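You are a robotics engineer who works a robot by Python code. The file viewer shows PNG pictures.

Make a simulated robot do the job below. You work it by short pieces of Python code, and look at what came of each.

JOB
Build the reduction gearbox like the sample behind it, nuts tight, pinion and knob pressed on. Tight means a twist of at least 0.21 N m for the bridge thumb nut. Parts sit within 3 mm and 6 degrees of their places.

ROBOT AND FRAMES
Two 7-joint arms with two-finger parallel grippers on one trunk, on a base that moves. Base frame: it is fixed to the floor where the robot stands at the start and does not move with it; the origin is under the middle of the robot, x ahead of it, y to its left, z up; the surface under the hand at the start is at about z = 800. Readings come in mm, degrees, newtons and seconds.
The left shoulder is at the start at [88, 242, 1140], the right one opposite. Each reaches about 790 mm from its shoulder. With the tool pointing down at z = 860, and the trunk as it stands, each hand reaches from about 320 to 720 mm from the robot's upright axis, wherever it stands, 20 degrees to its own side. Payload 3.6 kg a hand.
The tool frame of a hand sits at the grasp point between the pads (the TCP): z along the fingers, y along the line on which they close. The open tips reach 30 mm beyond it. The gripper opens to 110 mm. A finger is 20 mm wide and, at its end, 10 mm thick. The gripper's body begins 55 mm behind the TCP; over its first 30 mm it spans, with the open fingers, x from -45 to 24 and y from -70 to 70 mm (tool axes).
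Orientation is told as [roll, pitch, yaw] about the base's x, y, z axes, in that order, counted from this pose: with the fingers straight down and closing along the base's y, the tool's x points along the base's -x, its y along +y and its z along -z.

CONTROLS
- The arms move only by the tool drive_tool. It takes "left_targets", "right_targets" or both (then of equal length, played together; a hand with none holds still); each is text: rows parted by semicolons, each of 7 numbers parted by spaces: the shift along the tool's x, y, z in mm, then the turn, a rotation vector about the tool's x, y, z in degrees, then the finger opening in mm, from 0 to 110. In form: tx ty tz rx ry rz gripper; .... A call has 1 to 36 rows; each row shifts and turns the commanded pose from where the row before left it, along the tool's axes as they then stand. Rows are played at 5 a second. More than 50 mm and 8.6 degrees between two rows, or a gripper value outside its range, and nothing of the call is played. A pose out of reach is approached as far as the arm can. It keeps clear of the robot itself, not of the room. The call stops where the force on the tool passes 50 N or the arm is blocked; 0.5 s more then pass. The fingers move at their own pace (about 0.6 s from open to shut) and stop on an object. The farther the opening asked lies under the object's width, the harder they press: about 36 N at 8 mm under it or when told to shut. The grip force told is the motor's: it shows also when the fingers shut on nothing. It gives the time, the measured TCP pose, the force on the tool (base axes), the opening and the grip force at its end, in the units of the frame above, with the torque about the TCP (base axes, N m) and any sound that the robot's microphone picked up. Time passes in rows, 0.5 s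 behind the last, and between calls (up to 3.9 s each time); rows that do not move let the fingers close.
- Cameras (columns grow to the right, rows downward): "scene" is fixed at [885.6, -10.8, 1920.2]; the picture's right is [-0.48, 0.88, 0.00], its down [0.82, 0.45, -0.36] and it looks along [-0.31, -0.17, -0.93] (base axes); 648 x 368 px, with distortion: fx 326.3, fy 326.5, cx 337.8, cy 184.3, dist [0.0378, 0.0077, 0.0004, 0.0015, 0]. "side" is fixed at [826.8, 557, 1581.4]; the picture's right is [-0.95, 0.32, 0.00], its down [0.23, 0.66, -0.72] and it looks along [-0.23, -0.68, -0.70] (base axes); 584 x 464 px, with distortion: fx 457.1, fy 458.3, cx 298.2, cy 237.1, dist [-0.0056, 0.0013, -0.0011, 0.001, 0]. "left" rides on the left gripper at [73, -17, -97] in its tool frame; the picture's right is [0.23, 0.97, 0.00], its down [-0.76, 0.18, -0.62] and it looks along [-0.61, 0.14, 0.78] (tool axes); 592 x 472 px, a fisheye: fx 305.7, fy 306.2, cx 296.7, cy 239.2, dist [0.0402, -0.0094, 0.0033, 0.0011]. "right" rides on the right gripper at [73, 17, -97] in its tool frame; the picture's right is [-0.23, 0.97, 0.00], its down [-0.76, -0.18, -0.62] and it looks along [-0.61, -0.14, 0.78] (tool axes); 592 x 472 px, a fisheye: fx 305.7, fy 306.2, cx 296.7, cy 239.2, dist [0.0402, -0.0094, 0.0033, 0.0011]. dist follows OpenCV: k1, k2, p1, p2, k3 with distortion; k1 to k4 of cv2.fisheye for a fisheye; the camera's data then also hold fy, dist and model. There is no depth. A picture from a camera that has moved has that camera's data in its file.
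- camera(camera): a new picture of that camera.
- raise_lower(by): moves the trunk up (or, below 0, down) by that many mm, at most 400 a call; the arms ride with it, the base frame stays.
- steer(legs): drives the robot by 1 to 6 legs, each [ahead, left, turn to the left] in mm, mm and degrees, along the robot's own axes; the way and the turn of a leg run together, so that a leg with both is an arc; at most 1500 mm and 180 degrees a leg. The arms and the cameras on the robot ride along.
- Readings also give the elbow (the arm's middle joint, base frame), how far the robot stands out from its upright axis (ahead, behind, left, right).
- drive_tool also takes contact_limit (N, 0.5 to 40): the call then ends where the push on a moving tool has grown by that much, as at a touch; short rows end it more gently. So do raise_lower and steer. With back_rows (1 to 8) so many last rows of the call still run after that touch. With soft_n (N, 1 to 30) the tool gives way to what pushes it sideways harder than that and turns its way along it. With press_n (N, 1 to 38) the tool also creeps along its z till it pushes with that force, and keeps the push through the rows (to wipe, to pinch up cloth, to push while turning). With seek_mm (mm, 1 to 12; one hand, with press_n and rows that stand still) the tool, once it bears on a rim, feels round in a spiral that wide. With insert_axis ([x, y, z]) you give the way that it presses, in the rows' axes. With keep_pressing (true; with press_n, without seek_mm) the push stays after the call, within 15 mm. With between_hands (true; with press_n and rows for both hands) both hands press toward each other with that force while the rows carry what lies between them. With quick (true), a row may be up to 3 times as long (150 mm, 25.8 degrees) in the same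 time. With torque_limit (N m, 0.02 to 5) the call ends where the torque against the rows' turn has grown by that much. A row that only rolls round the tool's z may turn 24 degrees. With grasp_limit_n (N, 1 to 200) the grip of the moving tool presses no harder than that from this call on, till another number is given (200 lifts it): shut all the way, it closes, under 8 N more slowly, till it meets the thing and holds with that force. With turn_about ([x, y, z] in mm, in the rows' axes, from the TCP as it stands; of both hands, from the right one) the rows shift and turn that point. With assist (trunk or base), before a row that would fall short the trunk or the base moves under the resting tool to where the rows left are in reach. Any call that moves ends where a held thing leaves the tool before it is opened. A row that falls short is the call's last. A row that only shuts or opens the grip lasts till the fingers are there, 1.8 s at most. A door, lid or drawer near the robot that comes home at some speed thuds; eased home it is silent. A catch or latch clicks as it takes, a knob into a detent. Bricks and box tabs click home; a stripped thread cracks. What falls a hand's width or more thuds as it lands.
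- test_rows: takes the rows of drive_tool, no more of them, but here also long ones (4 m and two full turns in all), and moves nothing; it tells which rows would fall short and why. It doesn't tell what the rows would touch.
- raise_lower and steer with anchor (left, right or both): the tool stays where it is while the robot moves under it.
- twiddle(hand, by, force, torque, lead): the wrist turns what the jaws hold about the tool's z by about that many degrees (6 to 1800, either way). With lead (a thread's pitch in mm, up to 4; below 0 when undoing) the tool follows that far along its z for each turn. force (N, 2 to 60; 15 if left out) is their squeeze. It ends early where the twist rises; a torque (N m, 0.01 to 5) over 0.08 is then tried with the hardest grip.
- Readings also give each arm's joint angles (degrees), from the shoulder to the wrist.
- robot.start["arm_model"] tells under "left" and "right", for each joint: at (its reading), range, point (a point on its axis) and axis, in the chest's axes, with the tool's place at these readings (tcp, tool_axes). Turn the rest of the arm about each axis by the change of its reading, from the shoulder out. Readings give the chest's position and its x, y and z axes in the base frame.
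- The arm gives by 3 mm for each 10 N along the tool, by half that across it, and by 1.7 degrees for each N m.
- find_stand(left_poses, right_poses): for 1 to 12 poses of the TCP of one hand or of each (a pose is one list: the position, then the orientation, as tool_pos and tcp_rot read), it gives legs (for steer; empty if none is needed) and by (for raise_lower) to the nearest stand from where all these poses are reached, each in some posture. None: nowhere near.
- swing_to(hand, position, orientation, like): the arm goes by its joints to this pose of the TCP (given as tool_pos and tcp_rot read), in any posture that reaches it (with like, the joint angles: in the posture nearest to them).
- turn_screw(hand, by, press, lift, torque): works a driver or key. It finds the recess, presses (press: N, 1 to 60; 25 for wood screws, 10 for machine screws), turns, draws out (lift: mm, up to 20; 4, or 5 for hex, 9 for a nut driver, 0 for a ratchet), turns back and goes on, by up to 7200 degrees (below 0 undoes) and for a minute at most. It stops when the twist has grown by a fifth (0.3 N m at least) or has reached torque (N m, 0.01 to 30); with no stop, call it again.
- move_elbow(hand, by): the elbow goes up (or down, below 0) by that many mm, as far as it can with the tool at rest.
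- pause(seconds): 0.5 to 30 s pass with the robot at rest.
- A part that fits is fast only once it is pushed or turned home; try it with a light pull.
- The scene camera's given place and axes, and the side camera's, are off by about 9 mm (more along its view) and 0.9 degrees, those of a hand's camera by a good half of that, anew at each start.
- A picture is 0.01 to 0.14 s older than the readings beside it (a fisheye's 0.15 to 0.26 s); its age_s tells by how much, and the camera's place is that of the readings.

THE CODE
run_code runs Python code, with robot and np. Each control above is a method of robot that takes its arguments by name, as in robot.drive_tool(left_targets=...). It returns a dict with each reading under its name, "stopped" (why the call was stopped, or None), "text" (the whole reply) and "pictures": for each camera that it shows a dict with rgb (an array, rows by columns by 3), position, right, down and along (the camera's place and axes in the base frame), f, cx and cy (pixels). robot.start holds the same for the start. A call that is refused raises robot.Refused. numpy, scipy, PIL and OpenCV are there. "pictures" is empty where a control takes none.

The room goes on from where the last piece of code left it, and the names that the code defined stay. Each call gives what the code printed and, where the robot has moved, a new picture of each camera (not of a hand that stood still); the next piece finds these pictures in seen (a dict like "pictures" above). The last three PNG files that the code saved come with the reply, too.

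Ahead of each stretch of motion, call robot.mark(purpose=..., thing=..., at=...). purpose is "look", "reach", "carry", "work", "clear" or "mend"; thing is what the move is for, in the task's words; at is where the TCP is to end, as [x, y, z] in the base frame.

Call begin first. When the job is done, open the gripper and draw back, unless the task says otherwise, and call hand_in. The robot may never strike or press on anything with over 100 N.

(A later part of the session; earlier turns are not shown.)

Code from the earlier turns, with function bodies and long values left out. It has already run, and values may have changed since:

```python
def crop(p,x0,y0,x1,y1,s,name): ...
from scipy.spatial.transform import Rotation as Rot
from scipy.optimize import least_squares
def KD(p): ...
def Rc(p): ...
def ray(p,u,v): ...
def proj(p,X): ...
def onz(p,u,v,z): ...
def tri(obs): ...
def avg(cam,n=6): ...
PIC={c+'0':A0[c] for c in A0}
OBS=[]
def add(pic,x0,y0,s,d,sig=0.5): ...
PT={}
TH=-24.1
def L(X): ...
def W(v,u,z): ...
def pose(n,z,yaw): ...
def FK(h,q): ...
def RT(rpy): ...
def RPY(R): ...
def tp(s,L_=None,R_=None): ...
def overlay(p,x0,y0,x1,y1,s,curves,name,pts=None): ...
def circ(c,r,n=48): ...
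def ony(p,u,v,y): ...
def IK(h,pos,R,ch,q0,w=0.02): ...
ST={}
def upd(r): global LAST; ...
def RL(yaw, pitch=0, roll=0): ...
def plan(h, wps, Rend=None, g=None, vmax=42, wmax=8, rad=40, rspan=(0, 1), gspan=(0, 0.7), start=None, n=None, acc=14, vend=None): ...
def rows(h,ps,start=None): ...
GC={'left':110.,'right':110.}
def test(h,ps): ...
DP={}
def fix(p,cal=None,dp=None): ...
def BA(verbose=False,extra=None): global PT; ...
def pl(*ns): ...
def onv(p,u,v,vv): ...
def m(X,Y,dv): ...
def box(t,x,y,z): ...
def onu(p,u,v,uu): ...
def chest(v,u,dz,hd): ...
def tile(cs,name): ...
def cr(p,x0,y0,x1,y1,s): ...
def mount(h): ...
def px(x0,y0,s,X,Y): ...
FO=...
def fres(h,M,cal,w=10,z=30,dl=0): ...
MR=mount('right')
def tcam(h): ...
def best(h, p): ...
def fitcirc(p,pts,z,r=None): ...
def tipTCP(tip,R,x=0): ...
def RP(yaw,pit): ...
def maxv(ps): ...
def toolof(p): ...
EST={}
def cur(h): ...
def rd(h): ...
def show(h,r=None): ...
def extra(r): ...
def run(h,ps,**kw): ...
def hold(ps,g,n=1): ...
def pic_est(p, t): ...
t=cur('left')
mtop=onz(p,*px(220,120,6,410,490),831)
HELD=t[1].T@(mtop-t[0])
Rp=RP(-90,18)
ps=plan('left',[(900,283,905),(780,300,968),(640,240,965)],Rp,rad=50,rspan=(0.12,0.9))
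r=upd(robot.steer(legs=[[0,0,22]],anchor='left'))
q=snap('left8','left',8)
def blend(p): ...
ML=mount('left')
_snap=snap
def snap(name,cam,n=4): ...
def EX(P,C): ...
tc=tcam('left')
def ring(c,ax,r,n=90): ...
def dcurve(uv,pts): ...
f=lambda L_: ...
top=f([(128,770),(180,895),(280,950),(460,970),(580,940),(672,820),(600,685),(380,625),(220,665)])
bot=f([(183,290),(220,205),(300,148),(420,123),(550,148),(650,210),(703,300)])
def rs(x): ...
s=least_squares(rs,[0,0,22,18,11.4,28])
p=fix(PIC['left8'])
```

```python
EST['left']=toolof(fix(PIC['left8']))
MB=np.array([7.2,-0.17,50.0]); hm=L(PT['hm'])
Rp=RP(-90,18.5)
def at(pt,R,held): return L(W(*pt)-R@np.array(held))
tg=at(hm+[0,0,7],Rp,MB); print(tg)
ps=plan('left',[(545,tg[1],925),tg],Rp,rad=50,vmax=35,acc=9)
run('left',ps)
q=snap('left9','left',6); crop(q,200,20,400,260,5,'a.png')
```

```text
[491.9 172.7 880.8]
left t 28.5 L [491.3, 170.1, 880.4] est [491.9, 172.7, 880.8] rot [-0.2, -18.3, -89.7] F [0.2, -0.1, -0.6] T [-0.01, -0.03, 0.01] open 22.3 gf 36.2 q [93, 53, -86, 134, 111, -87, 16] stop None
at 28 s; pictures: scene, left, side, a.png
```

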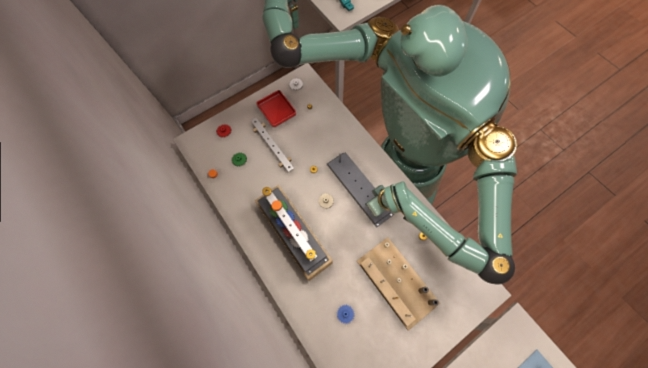

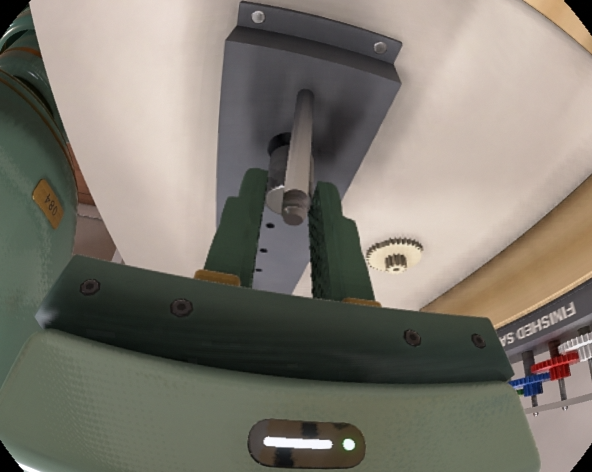

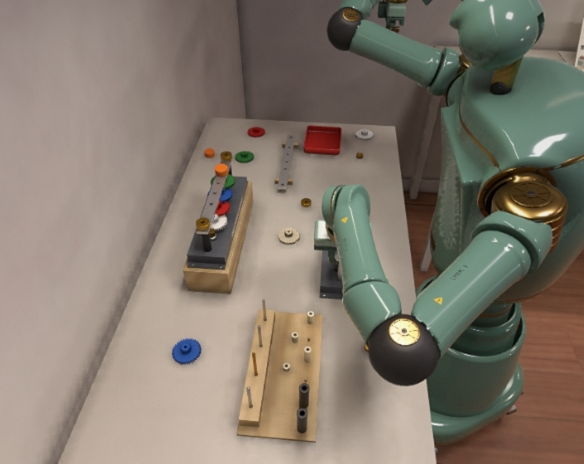

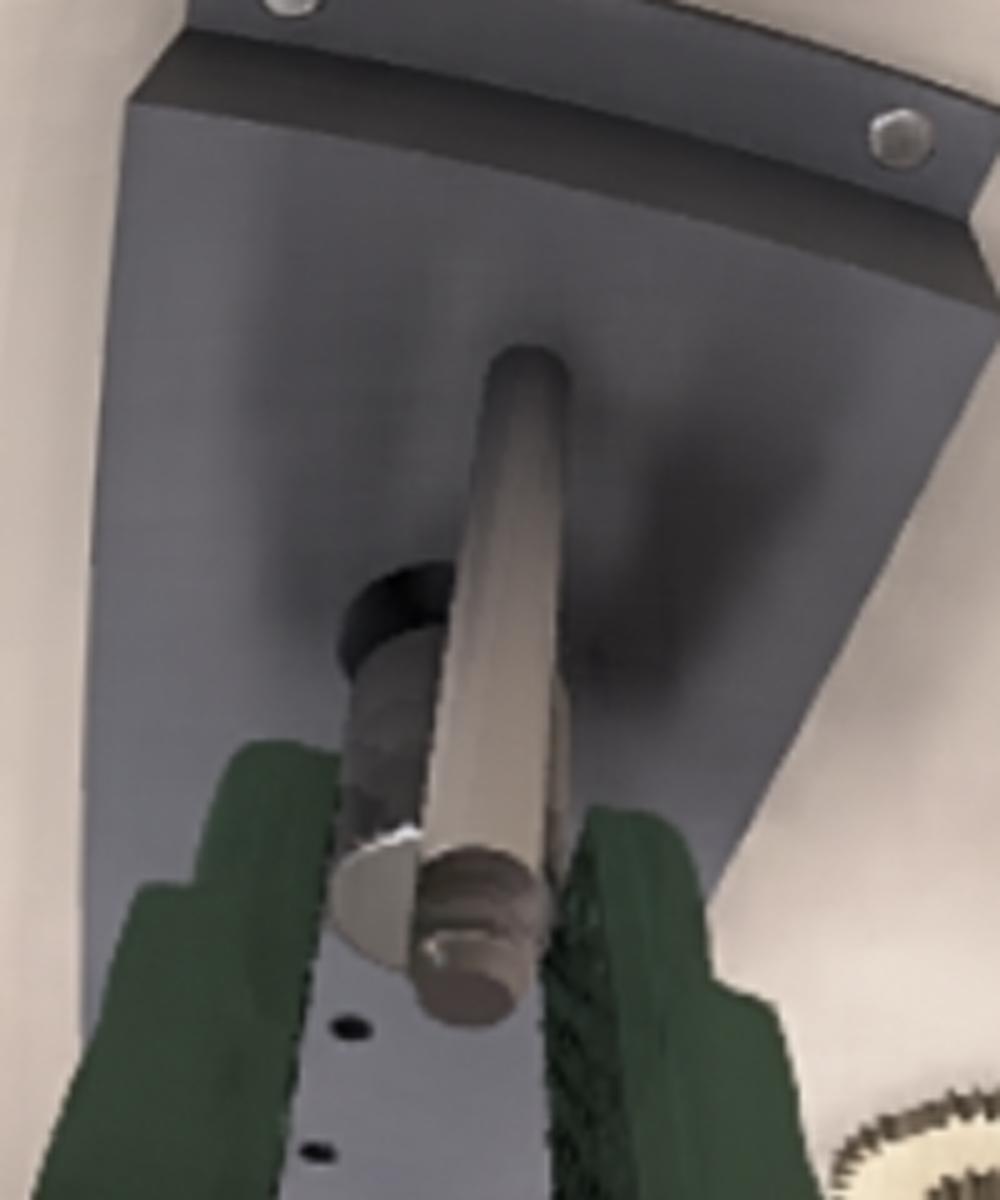

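```python
def blob(p,u,v,r=5,dark=True):
    g=p['rgb'].astype(float).mean(2)
    for it in range(3):
        x0,y0=int(round(u))-r,int(round(v))-r; w=g[y0:y0+2*r+1,x0:x0+2*r+1]
        bg=np.median(np.r_[w[0],w[-1],w[:,0],w[:,-1]]); d=(bg-w) if dark else (w-bg)
        d=np.clip(d-0.25*d.max(),0,0.55*d.max()); yy,xx=np.mgrid[y0:y0+2*r+1,x0:x0+2*r+1]
        u,v=(d*xx).sum()/d.sum(),(d*yy).sum()/d.sum()
    return u,v
def addpx(pic,d,sig=.3):
    for k,(u,v) in d.items(): OBS.append((pic,k,u,v,sig))
def pnp(name,obs,sp=0.7,sr=0.09,pr=True):
    p=PIC[name]
    X=np.array([PT[o[0]] if isinstance(o[0],str) else o[0] for o in obs]); uv=np.array([o[1] for o in obs]); sg=np.array([o[2] for o in obs])[:,None]
    s=least_squares(lambda x:np.r_[((proj(fix(p,None,x),X)-uv)/sg).ravel(),x[:3]/sp,x[3:]/sr],np.zeros(6),loss='soft_l1',f_scale=2)
    DP[name]=s.x
    if pr: print('pnp',np.round(L(s.x[:3]),2).tolist(),np.round(s.x[3:],2).tolist(),'res',np.round(proj(fix(p),X)-uv,1).tolist())
    return toolof(fix(p))
q=PIC['left9']; p=fix(q)
addpx('left9',{n:blob(q,*proj(p,PT[n])[0],6) for n in['h2','h3','h4']})
add('left9',200,20,5,dict(cAn=(128,100),sAt=(466,997)),sig=.6)
crop(q,380,60,420,100,12,'b.png')
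addpx('left9',dict(cAf=(400.3,83)),sig=.8)
BA(True,EX); pl('hm','h1','h2','h3','h4','sAt','cAn','cAf')
t=toolof(fix(q)); print(L(t[0]),RPY(t[1])-[0,0,TH],'motor foot',L(t[0]+t[1]@MB))
p=fix(q); overlay(p,240,110,340,230,8,[(circ(PT['hm'],12.4),(255,0,0)),(circ(t[0]+t[1]@MB,11.3),(255,255,0))],'a.png');
```

```text
scene [10.94, -1.54, 12.15, -0.22, 0.33, -0.69]
side [0.33, -3.92, -5.84, -0.35, 0.38, 0.23]
left [3.54, 2.38, -0.81, 0.19, -0.06, 0.37]
right [-2.25, -1.83, 2.81, 0.35, -0.21, -0.16]
left0 [-0.65, -0.07, 0.43, 0.05, -0.06, 0.04]
right0 [-0.01, -0.06, -0.09, 0.01, -0.01, -0.01]
left1 [0.01, 0.57, -0.37, 0.02, 0.08, 0.02]
left2 [-0.09, -0.03, -0.78, 0.05, -0.01, -0.01]
left4 [1.06, -0.3, 0.33, -0.03, 0.05, -0.01]
left5 [-0.07, -0.51, 0.29, -0.02, -0.01, -0.02]
left6 [-1.08, 0.47, 0.07, 0.03, -0.01, 0.01]
left8 [-0.12, 0.36, -0.08, 0.04, -0.03, 0.03]
left9 [1.9, -0.43, 0.08, -0.08, 0.13, -0.03]
resid [('side0', 'S1', [-0.1, -1.2]), ('left4', 'Rt_n', [-0.2, -1.2]), ('left6', 'Sc_f', [-1.6, -1.8]), ('left9', 'h4', [4.9, 0.5])]
hm [490.9, 163.6, 823.4]; h1 [490.8, 127.7, 823.4]; h2 [490.9, 91.7, 823.5]; h3 [490.5, 55.8, 823.4]; h4 [489.7, 19.6, 823.4]; sAt [491.1, 198.4, 896.3]; cAn [451.9, 218.1, 823.4]; cAf [530.8, 217.9, 823.2]; 
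[493.5 171.1 880.9] [ -0.1 -18.4 -89.6] motor foot [493.3 162.2 831.1]
at 28 s; pictures: b.png, a.png
```

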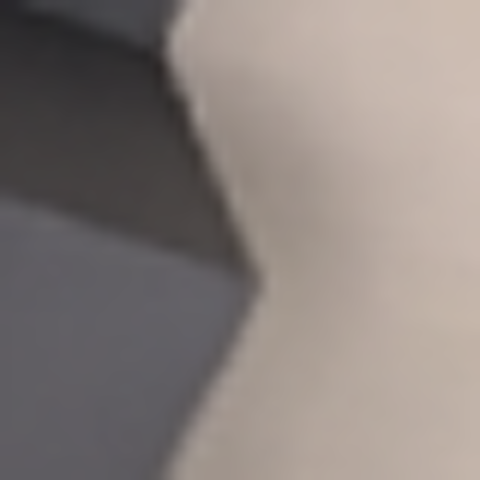

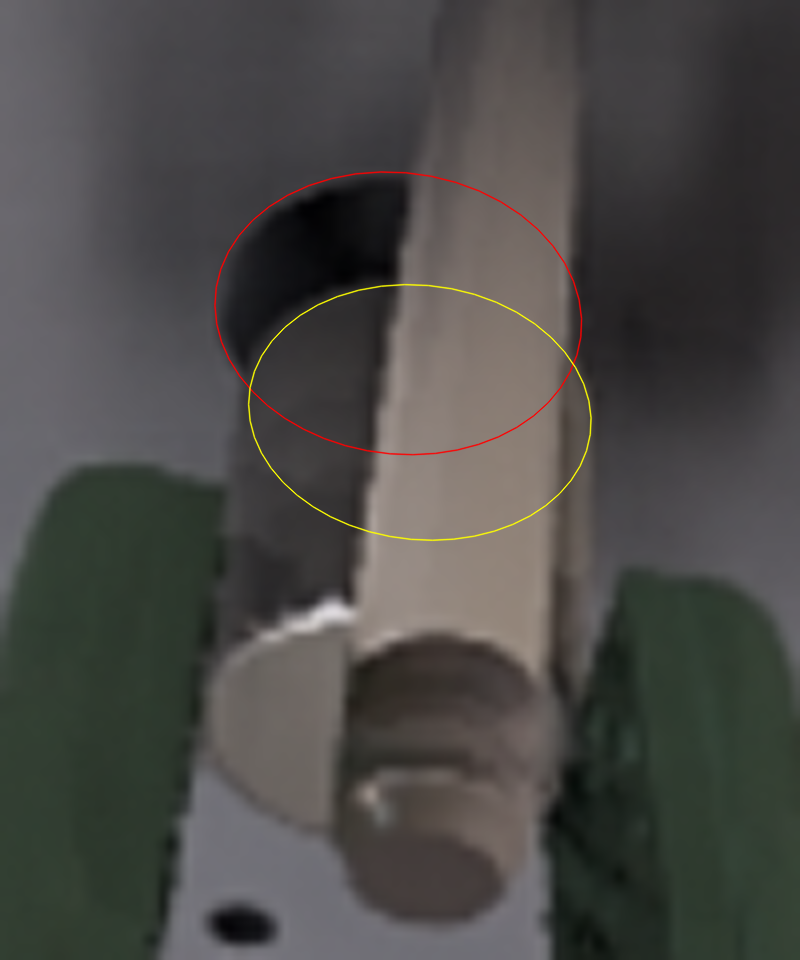

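```python
OBS[:]=[o for o in OBS if not(o[0]=='left9' and o[1] in('h4','cAf'))]
add('left9',380,60,12,dict(cAf=(264,285)),sig=.6)
BA(True,EX); pl('hm','h1','h2','h3','h4','sAt','cAn','cAf')
t=toolof(fix(q)); print(L(t[0]),RPY(t[1])-[0,0,TH],'motor foot',L(t[0]+t[1]@MB))
p=fix(q); overlay(p,240,110,340,230,8,[(circ(PT['hm'],12.2),(255,0,0)),(circ(t[0]+t[1]@MB,11.3),(255,255,0))],'a.png');
```

```text
scene [11.1, -1.5, 12.16, -0.21, 0.32, -0.71]
side [0.67, -3.79, -5.87, -0.34, 0.37, 0.21]
left [3.64, 2.45, -0.79, 0.21, -0.09, 0.35]
right [-2.38, -1.72, 2.85, 0.34, -0.2, -0.19]
left0 [-0.64, -0.02, 0.4, 0.04, -0.04, 0.03]
right0 [-0.01, -0.06, -0.08, 0.01, -0.01, -0.01]
left1 [0.02, 0.59, -0.33, 0.02, 0.1, 0.01]
left2 [-0.09, -0.01, -0.76, 0.05, -0.0, -0.01]
left4 [1.03, -0.34, 0.31, -0.04, 0.05, -0.01]
left5 [-0.07, -0.52, 0.28, -0.02, -0.01, -0.02]
left6 [-1.1, 0.48, 0.07, 0.03, -0.01, 0.01]
left8 [-0.1, 0.37, -0.0, 0.03, -0.01, 0.01]
left9 [1.65, -0.5, 0.02, -0.06, 0.06, -0.01]
resid [('side0', 'S1', [-0.1, -1.2]), ('left4', 'Rt_n', [-0.2, -1.2]), ('left6', 'Sc_f', [-1.6, -1.8])]
hm [490.8, 163.6, 823.5]; h1 [490.7, 127.6, 823.5]; h2 [490.6, 91.6, 823.5]; h3 [490.2, 55.8, 823.5]; h4 [490.4, 19.6, 823.5]; sAt [490.9, 198.3, 896.3]; cAn [451.6, 218.0, 823.4]; cAf [530.9, 217.9, 823.3]; 
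[493.1 170.9 880.8] [ -0.1 -18.3 -89.7] motor foot [492.9 162.  831.1]
at 28 s; pictures: a.png
```

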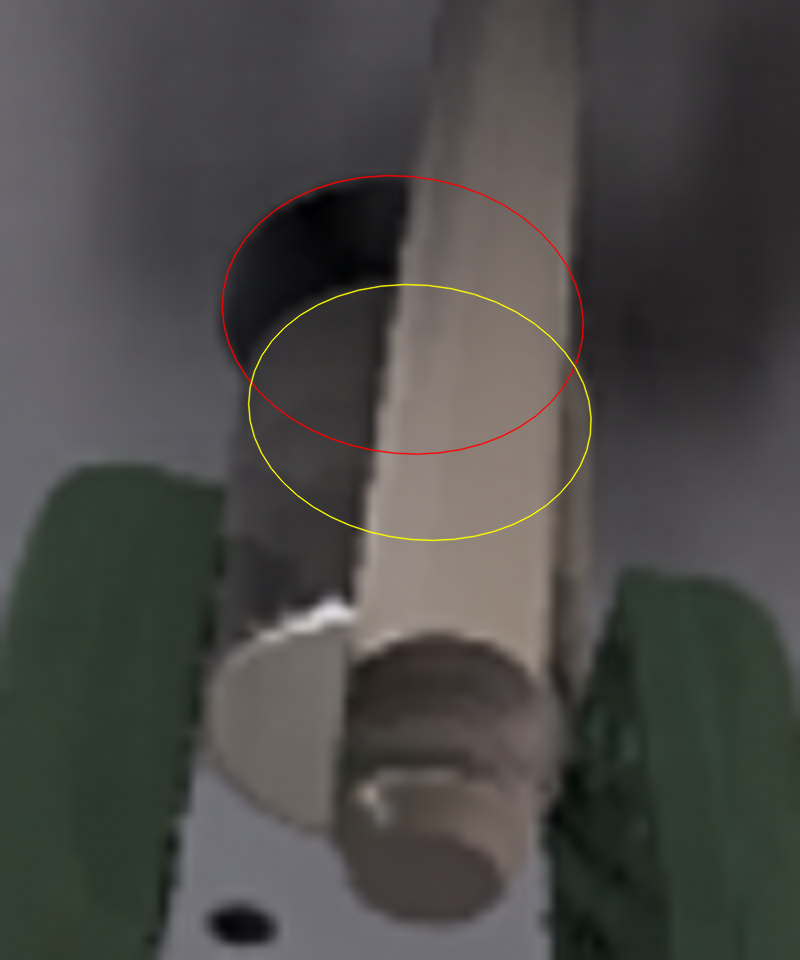

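```python
EST['left']=t; hm=L(PT['hm']); R=t[1]
ps=plan('left',[at(hm+[0,0,3],R,MB),at(hm+[0,0,-17],R,MB)],rad=1.5,vmax=4,acc=3)
run('left',ps,contact_limit=5)
p,R=cur('left'); print('foot',L(p+R@MB),L(rd('left')[0]+R@MB))
q=snap('left10','left',4); crop(q,200,60,400,280,5,'a.png')
```

```text
left t 29.6 L [490.6, 172.7, 876.9] est [490.6, 172.7, 876.9] rot [-0.2, -18.3, -89.7] F [0.4, -0.4, -0.9] T [-0.02, -0.04, 0.04] open 22.3 gf 35.9 q [92, 53, -86, 134, 110, -87, 15] stop stopped in row 3 (left hand): the force on the tool changed by as much as was asked; the commanded pose now lies on the row's line, as far along as the tool got
  >> ["stopped in row 3 (left hand): the force on the tool changed by as much as was asked; the commanded pose now lies on the row's line, as far along as the tool got"]
foot [490.3 163.8 827.2] [490.3 163.8 827.2]
at 30 s; pictures: scene, side, a.png
```

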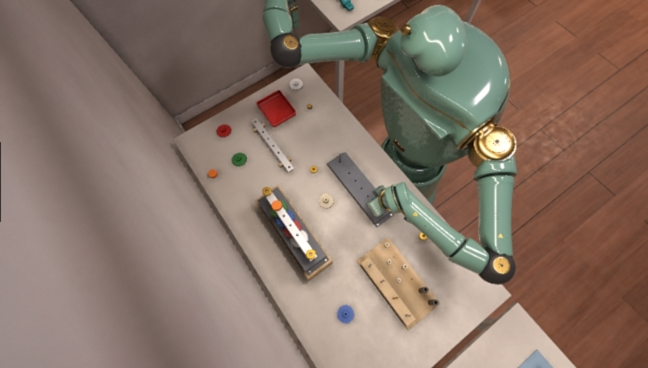

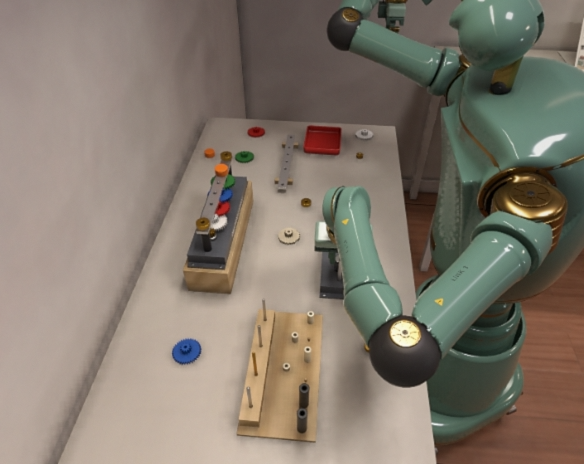

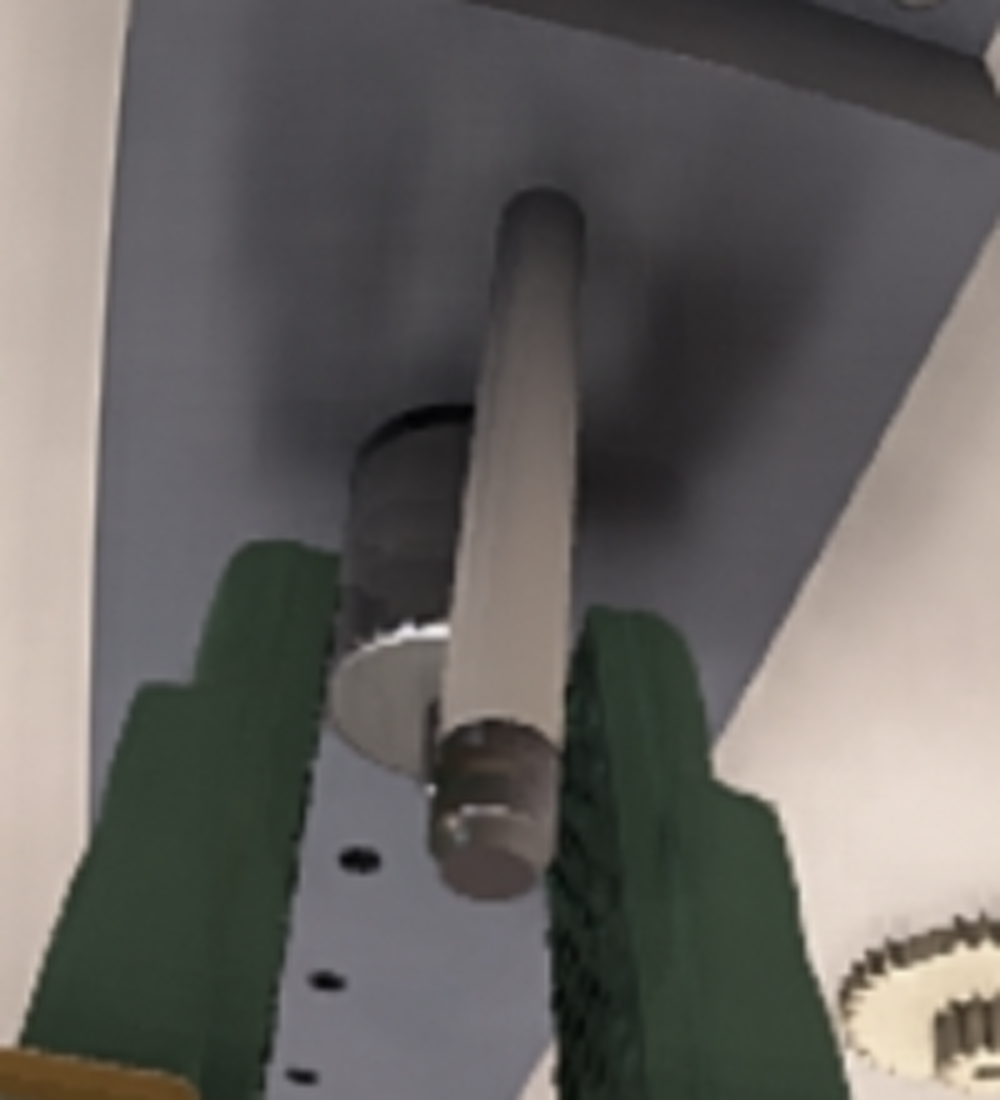

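```python
q=snap('left10','left',8); p=fix(q)
crop(q,255,125,315,185,15,'a.png')
obs=[(n,blob(q,*px(200,60,5,*a),4),.3) for n,a in [('h2',(359,860)),('h3',(326,981)),('h4',(303,1076))]]+[('sAt',px(200,60,5,488,870),.6)]
tile([cr(q,205,15,245,55,10),cr(q,385,65,425,105,10)],'b.png')
t=pnp('left10',obs); print(L(t[0]),L(t[0]+t[1]@MB))
```

```text
pnp [1.01, 0.84, -0.89] [0.02, 0.01, 0.01] res [[0.2, 0.0], [-0.2, -0.1], [0.0, 0.1], [0.2, -0.2]]
[491.1 172.8 877.1] [490.8 164.  827.3]
at 30 s; pictures: a.png, b.png
```

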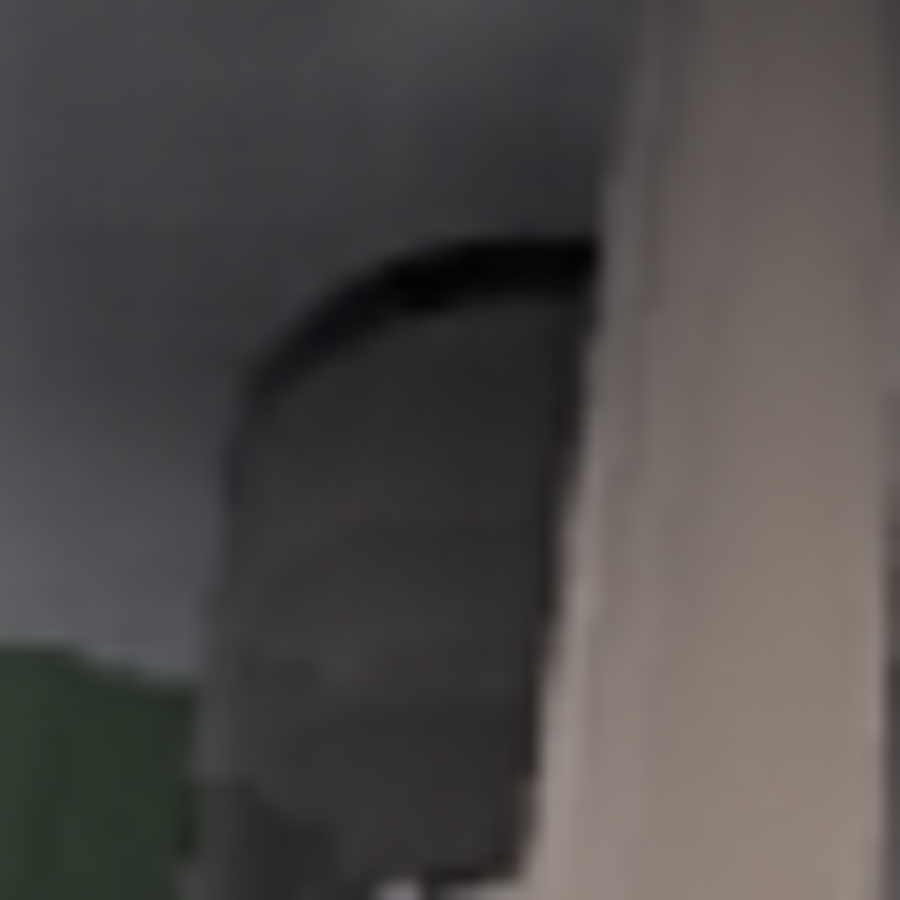

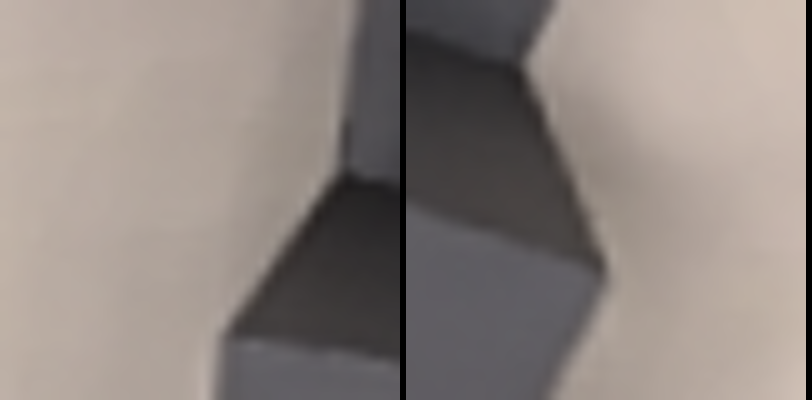

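```python
EST['left']=t; p0=L(t[0])
ps=plan('left',[p0+[0,2.1,0.5],p0+[0,2.1,-19.5]],rad=0.5,vmax=4,acc=2)
print(np.round([L(a[0])-p0 for a in ps],1))
run('left',ps,contact_limit=5)
q=snap('left11','left',4); crop(q,200,60,400,280,5,'a.png')
```

```text
[[  0.    0.9   0.2]
 [  0.    2.1  -1.2]
 [  0.    2.1  -4.9]
 [  0.    2.1  -8.5]
 [  0.    2.1 -12.2]
 [  0.    2.1 -15.9]
 [  0.    2.1 -18.5]
 [  0.    2.1 -19.5]]
left t 31.6 L [489.8, 174.7, 859.6] est [491.1, 174.9, 857.6] rot [0.2, -18.7, -89.8] F [0.4, -0.9, -0.5] T [-0.08, -0.01, -0.04] open 22.3 gf 35.8 q [89, 54, -86, 134, 106, -85, 14] stop None
at 32 s; pictures: scene, left, side, a.png
```

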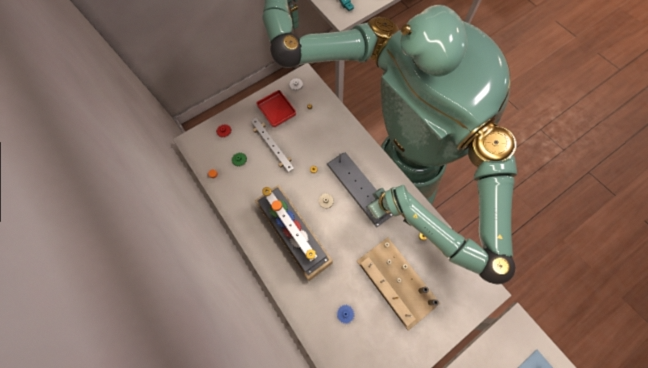

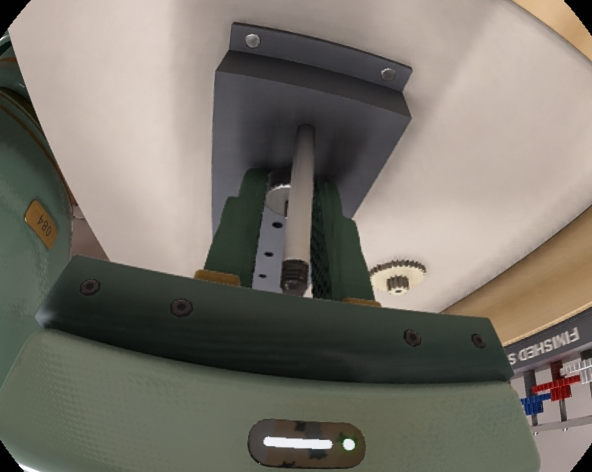

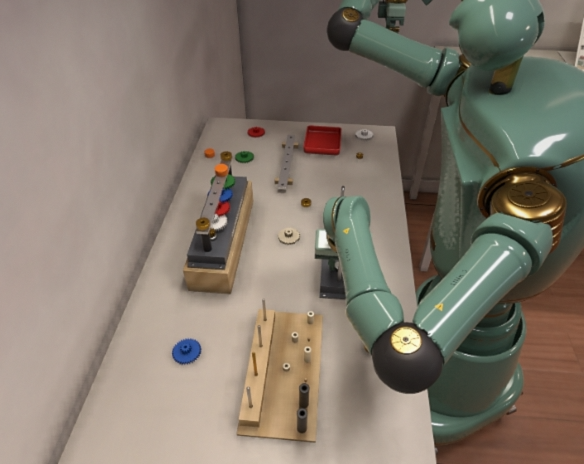

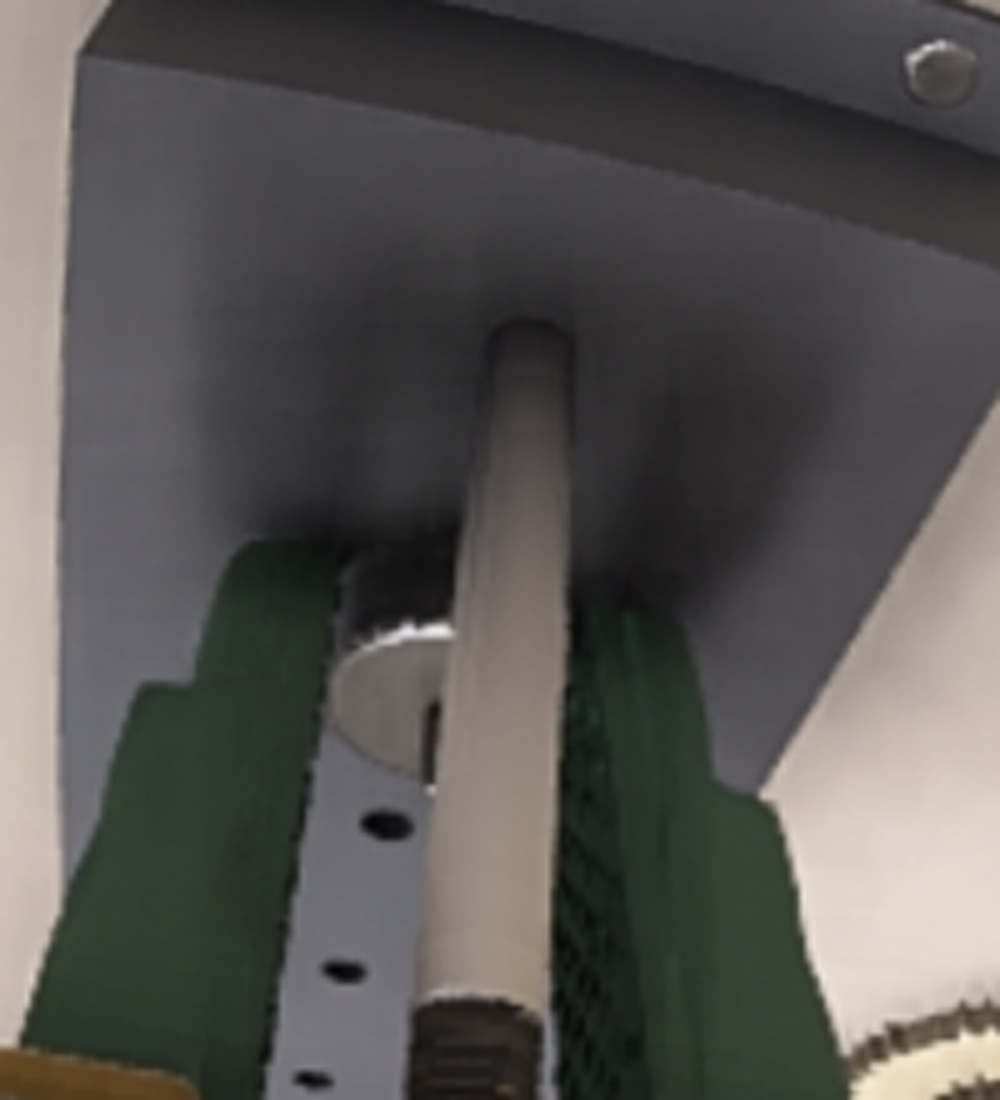

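```python
p0=L(cur('left')[0])
robot.mark(purpose='clear',thing='motor',at=W(p0[0],p0[1],940).tolist())
op=[(cur('left')[0],cur('left')[1],31)]; GC['left']=31.
r1=L(PT['r1t'])
ps=op+plan('left',[p0+[0,0,92],(r1[0],r1[1],955),(r1[0],r1[1],932)],RL(-90),g=22,rad=[22,20],rspan=(0.3,0.8),gspan=(0.35,0.8))
print(np.round([L(a[0]) for a in ps]))
run('left',ps)
q=snap('left12','left',6)
p=fix(q); overlay(p,200,20,400,280,5,[([PT[n]],(255,0,0)) for n in['r1t','r1b','r2t','r2b']],'a.png');
tile([cr(snap('side12','side',6),320,240,360,300,12)],'b.png')
```

```text
[[491. 175. 858.]
 [491. 175. 865.]
 [491. 175. 883.]
 [491. 175. 914.]
 [499. 182. 948.]
 [526. 209. 951.]
 [553. 236. 952.]
 [580. 262. 953.]
 [607. 289. 954.]
 [629. 310. 953.]
 [636. 318. 939.]
 [636. 318. 932.]]
left t 34.8 L [635.1, 316.2, 934.2] est [636.3, 317.8, 932.0] rot [0.3, -0.2, -90.5] F [-0.2, -0.4, 0.3] T [-0.01, 0.01, 0.03] open 22.3 gf 0.1 q [105, 53, -87, 101, 130, -115, -5] stop None
at 35 s; pictures: scene, left, side, a.png, b.png
```

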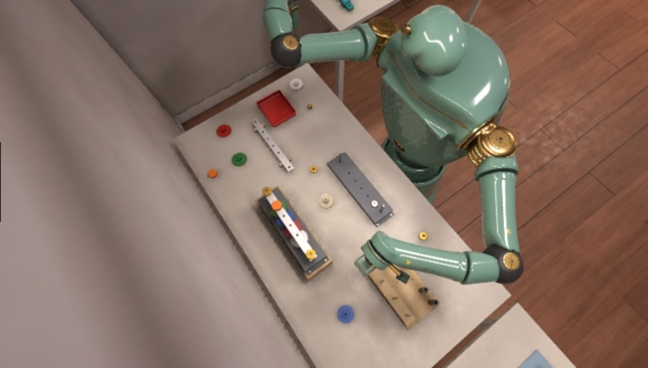

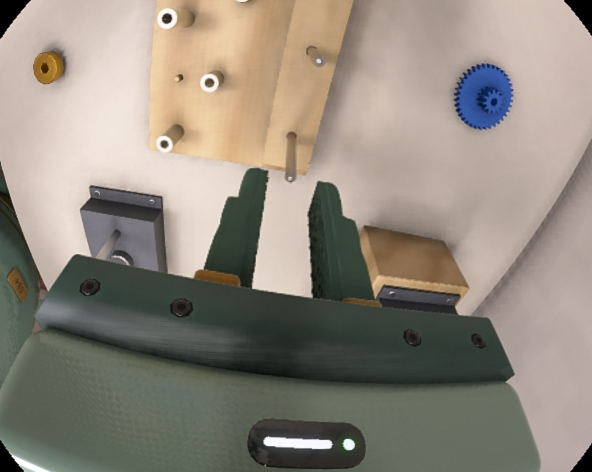

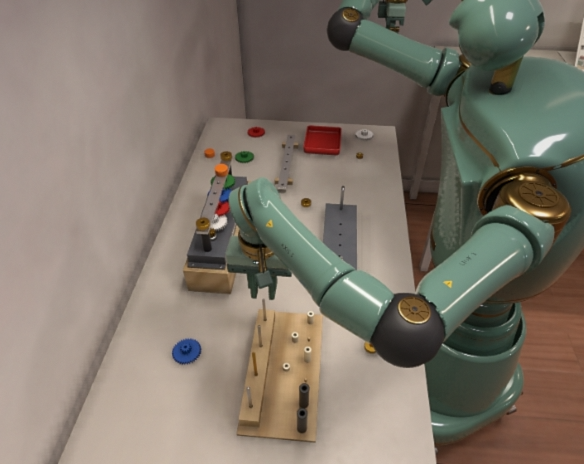

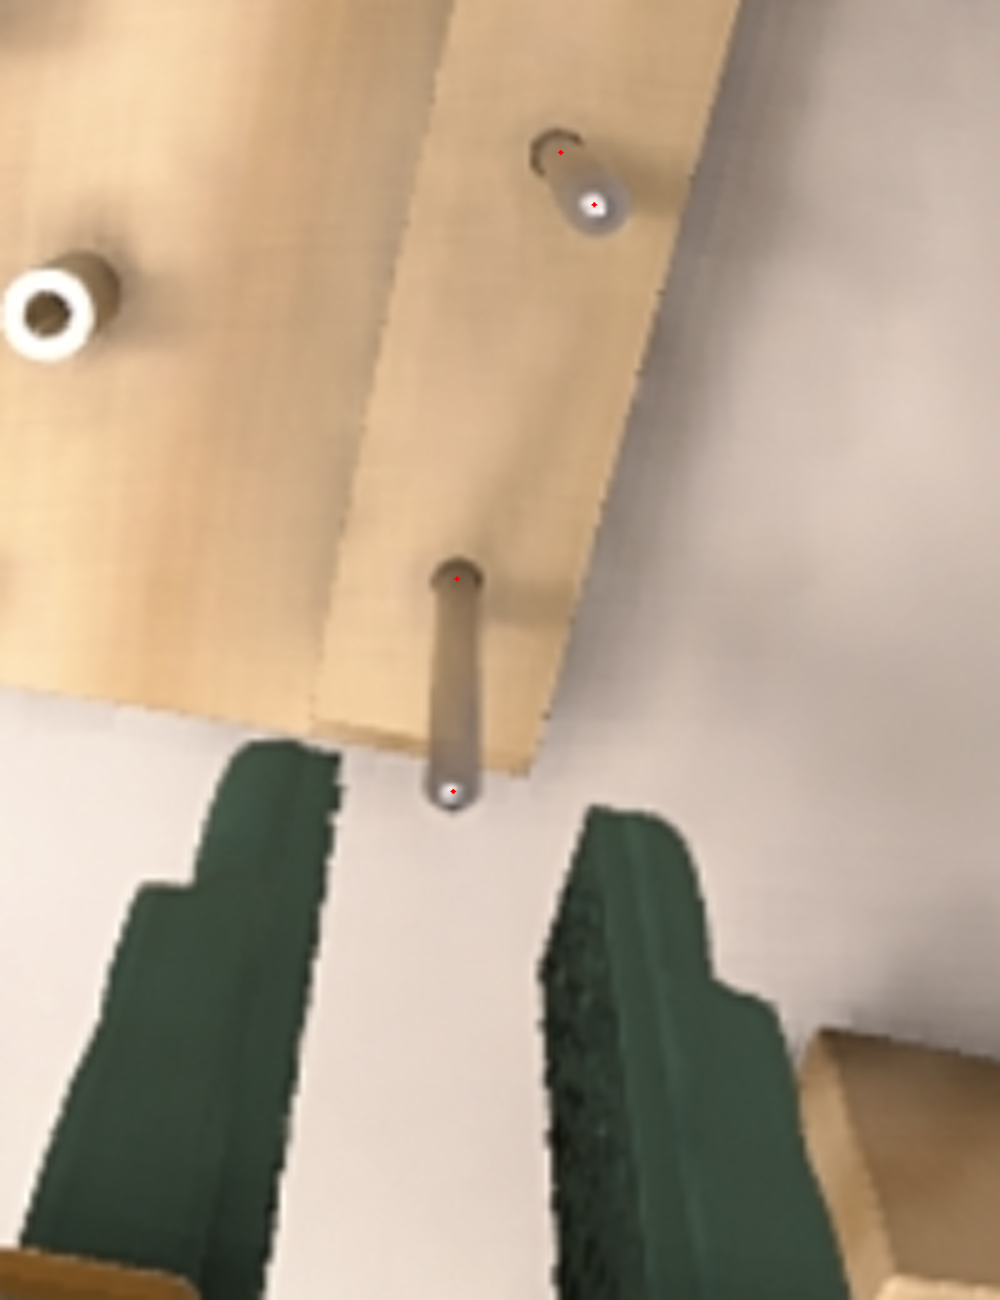

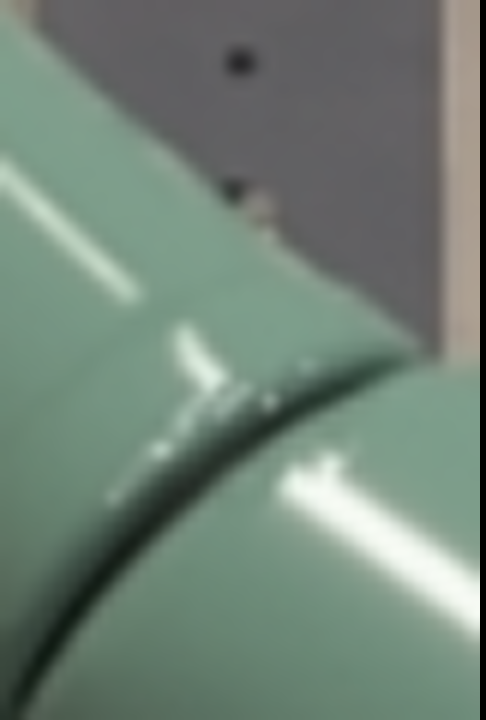

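```python
add('left12',200,20,5,dict(r1t=(452,792),r2t=(594,204),r1b=(457,582),r2b=(557,154),sp2=(47,314)),sig=.4)
q=PIC['left12']; p=fix(q)
addpx('left12',{n:blob(q,*proj(p,PT[n])[0],5) for n in['sp1','sp3']})
addpx('left12',{'nut2':blob(q,*proj(p,PT['nut2'])[0],7)},.6)
qr=snap('right2','right',6)
tile([cr(PIC['right1'],175,198,220,258,8),cr(PIC['right2'],410,150,455,210,8),cr(PIC['right0'],410,150,455,210,8)],'a.png')
crop(qr,345,85,592,280,5,'b.png')
ch=(np.array(ST['chest position']),np.array(ST['chest axes']).T)
q0=np.array(ST['right_joint angles'])
for z in [930,1020]:
  for seed in ([84,83,-98,133,96,-87,-11],[84,83,-98,133,-135,88,117]):
    q1,e,el=IK('right',W(442,-305,z),RL(90),ch,seed); print(z,np.round(q1),e)
    for s_ in np.linspace(0,1,6):
        p_,R_,pts=FK('right',q0+(q1-q0)*s_); print('   tcp',np.round(L(ch[0]+ch[1]@p_)),'elbow',np.round(L(ch[0]+ch[1]@pts[3])),'z',np.round(L(ch[1]@R_[:,2]),1))
```

```text
930 [ 101.   89.  -82.  142.  132. -115.    1.] 0.011502039306174647
   tcp [ 373. -515. 1072.] elbow [ 507. -271. 1180.] z [-0.  0. -1.]
   tcp [ 156. -548. 1250.] elbow [ 482. -347. 1170.] z [-0.7 -0.5 -0.5]
   tcp [ 123. -352. 1484.] elbow [ 444. -409. 1155.] z [-0.9 -0.   0.5]
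   tcp [ 372. -124. 1474.] elbow [ 392. -459. 1137.] z [0.  0.8 0.6]
   tcp [ 557. -144. 1174.] elbow [ 327. -497. 1117.] z [ 0.6  0.6 -0.4]
   tcp [ 442. -305.  930.] elbow [ 247. -518. 1100.] z [ 0.  0. -1.]
930 [ 101.   89.  -82.  142. -123.  115.  105.] 0.005559661462531131
   tcp [ 373. -515. 1072.] elbow [ 507. -271. 1180.] z [-0.  0. -1.]
   tcp [ 199. -433. 1182.] elbow [ 482. -347. 1170.] z [-0.4  0.1 -0.9]
   tcp [ 198. -264. 1246.] elbow [ 444. -409. 1155.] z [-0.5  0.4 -0.8]
   tcp [ 327. -167. 1203.] elbow [ 392. -459. 1136.] z [-0.2  0.6 -0.8]
   tcp [ 441. -201. 1075.] elbow [ 327. -497. 1116.] z [ 0.   0.3 -0.9]
   tcp [ 442. -305.  930.] elbow [ 247. -518. 1100.] z [ 0.  0. -1.]
1020 [ 120.   85.  -80.  137.  162. -136.   16.] 0.023941828842739304
   tcp [ 373. -515. 1072.] elbow [ 507. -271. 1180.] z [-0.  0. -1.]
   tcp [ 154. -566. 1261.] elbow [ 479. -343. 1188.] z [-0.6 -0.6 -0.5]
   tcp [  93. -360. 1502.] elbow [ 439. -402. 1186.] z [-0.9 -0.   0.5]
   tcp [ 320. -115. 1491.] elbow [ 391. -452. 1174.] z [0.  0.9 0.5]
   tcp [ 502. -142. 1225.] elbow [ 333. -490. 1151.] z [ 0.6  0.7 -0.5]
   tcp [ 442. -305. 1020.] elbow [ 265. -514. 1118.] z [ 0.  0. -1.]
1020 [ 115.   85.  -75.  137. -120.  136.   94.] 0.010948169672159884
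   tcp [ 373. -515. 1072.] elbow [ 507. -271. 1180.] z [-0.  0. -1.]
   tcp [ 210. -446. 1176.] elbow [ 480. -343. 1183.] z [-0.3  0.1 -0.9]
   tcp [ 185. -298. 1237.] elbow [ 441. -403. 1179.] z [-0.4  0.3 -0.9]
   tcp [ 283. -199. 1224.] elbow [ 393. -452. 1166.] z [-0.2  0.5 -0.9]
   tcp [ 401. -214. 1140.] elbow [ 335. -490. 1144.] z [ 0.   0.3 -1. ]
   tcp [ 442. -305. 1020.] elbow [ 266. -514. 1116.] z [ 0.  0. -1.]
at 35 s; pictures: a.png, b.png
```

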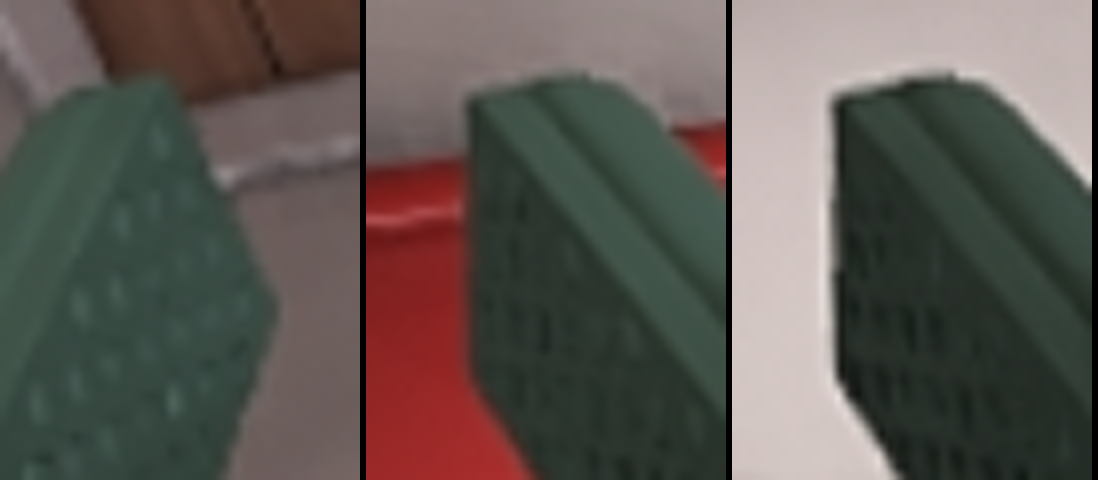

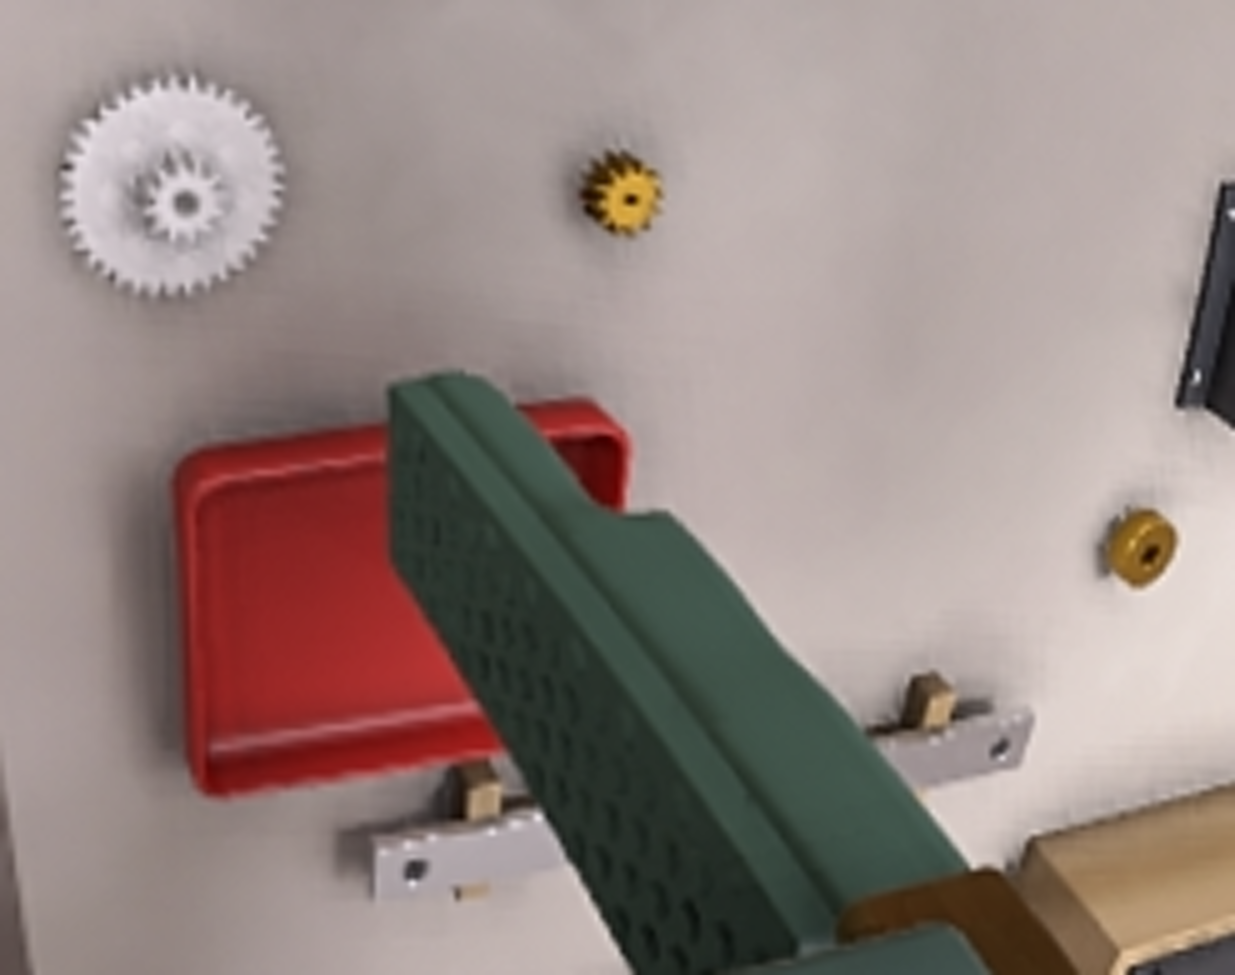

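```python
FO['right']=[((1,-54.95),px(175,198,8,160,75)),((-1,-54.95),px(175,198,8,279,307)),((1,54.95),px(410,150,8,832-732,97)),((-1,54.95),px(410,150,8,838-732,381))]
add('right2',345,85,5,dict(white=(185,202),pinion=(631,199),nut1=(1150,554),bB=(416,869),bA=(1000,749)),sig=.4)
MR=mount('right'); print(MR['position'])
# both mounts are mirror images: pool them
mp=(ML['position']*0.75+MR['position']*[1,-1,1]*0.25); MR['position']=mp*[1,-1,1]
for n,p in PIC.items():
    if 'raw' in p: blend(p)
BA(False,EX); pl('pinion','white','hm','r1t')
pn=L(PT['pinion'])
robot.mark(purpose='reach',thing='pinion',at=W(pn[0],pn[1],832).tolist())
tgt=W(pn[0]+6,pn[1]-10,915)
for like in ([101,89,-82,142,132,-115,1],[101,89,-82,142,-123,115,105]):
    try:
        r=upd(robot.swing_to(hand='right',position=tgt.tolist(),orientation=[0,0,TH+90],like=like)); show('right'); extra(r); print(r['right_elbow']); break
    except robot.Refused as e: print('refused',e)
```

```text
[ 72.3  16.8 -97.2]
scene [12.24, -1.13, 11.56, -0.18, 0.25, -0.74]
side [1.18, -3.63, -5.98, -0.32, 0.34, 0.18]
left [3.65, 2.5, -0.77, 0.23, -0.09, 0.33]
right [-4.99, -1.3, 2.73, 0.33, -0.12, -0.2]
resid [('side0', 'S1', [-0.1, -1.2]), ('left4', 'Rt_n', [-0.2, -1.2]), ('left6', 'Sc_f', [-1.6, -1.8])]
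pinion [439.2, -306.2, 808.3]; white [422.8, -428.3, 813.3]; hm [490.7, 163.4, 823.4]; r1t [636.2, 317.7, 891.9]; 
refused it found no way there; nothing moved
right t 41.0 L [445.7, -316.6, 914.2] est [445.7, -316.6, 914.2] rot [0.2, -0.1, 90.2] F [-0.8, 0.6, -0.4] T [-0.01, -0.01, 0.01] open 109.9 gf 0.0 q [83, 91, -67, 140, -124, 111, 104] stop None
[7.4, -570.0, 1100.4]
at 41 s; pictures: scene, right, side
```

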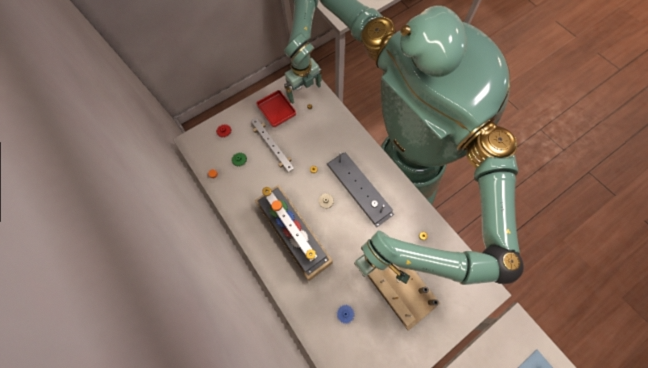

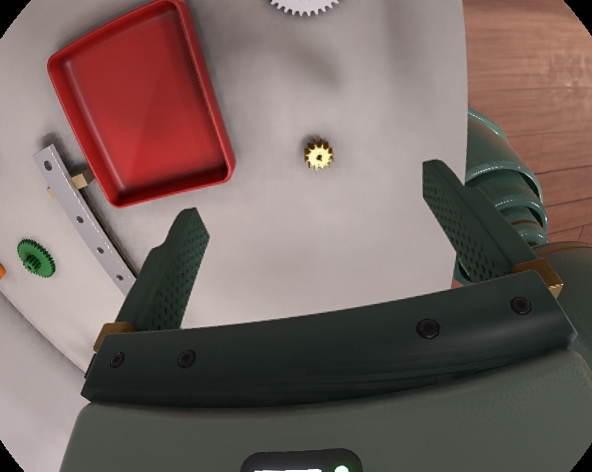

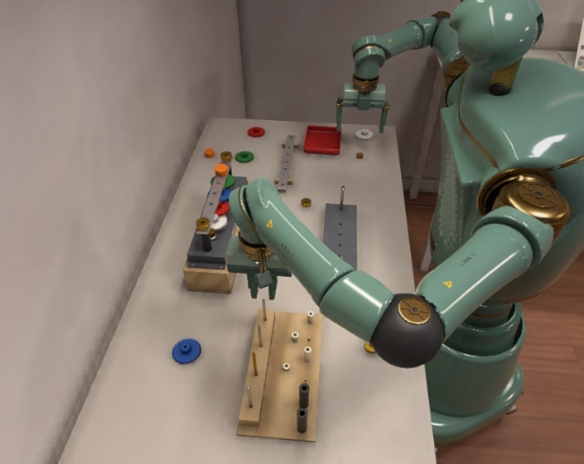

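```python
q=snap('right3','right',6); p=fix(q)
crop(q,295,130,345,180,16,'a.png')
crop(q,0,130,150,300,5,'b.png')
for n in ['pinion','bB','b4','b3','b2','green']: print(n,proj(p,PT[n])[0])
ps=plan('right',[(470,-200,950),(491,100,950),(491,163,875)],RL(90)); test('right',ps)
```

```text
pinion [316.  153.6]
bB [ 46.  162.6]
b4 [ 77.6 217. ]
b3 [ 98.5 247.3]
b2 [118.1 274.8]
green [ 28.5 264.5]
16 rows: every row is in reach
at 41 s; pictures: scene, side, a.png, b.png
```

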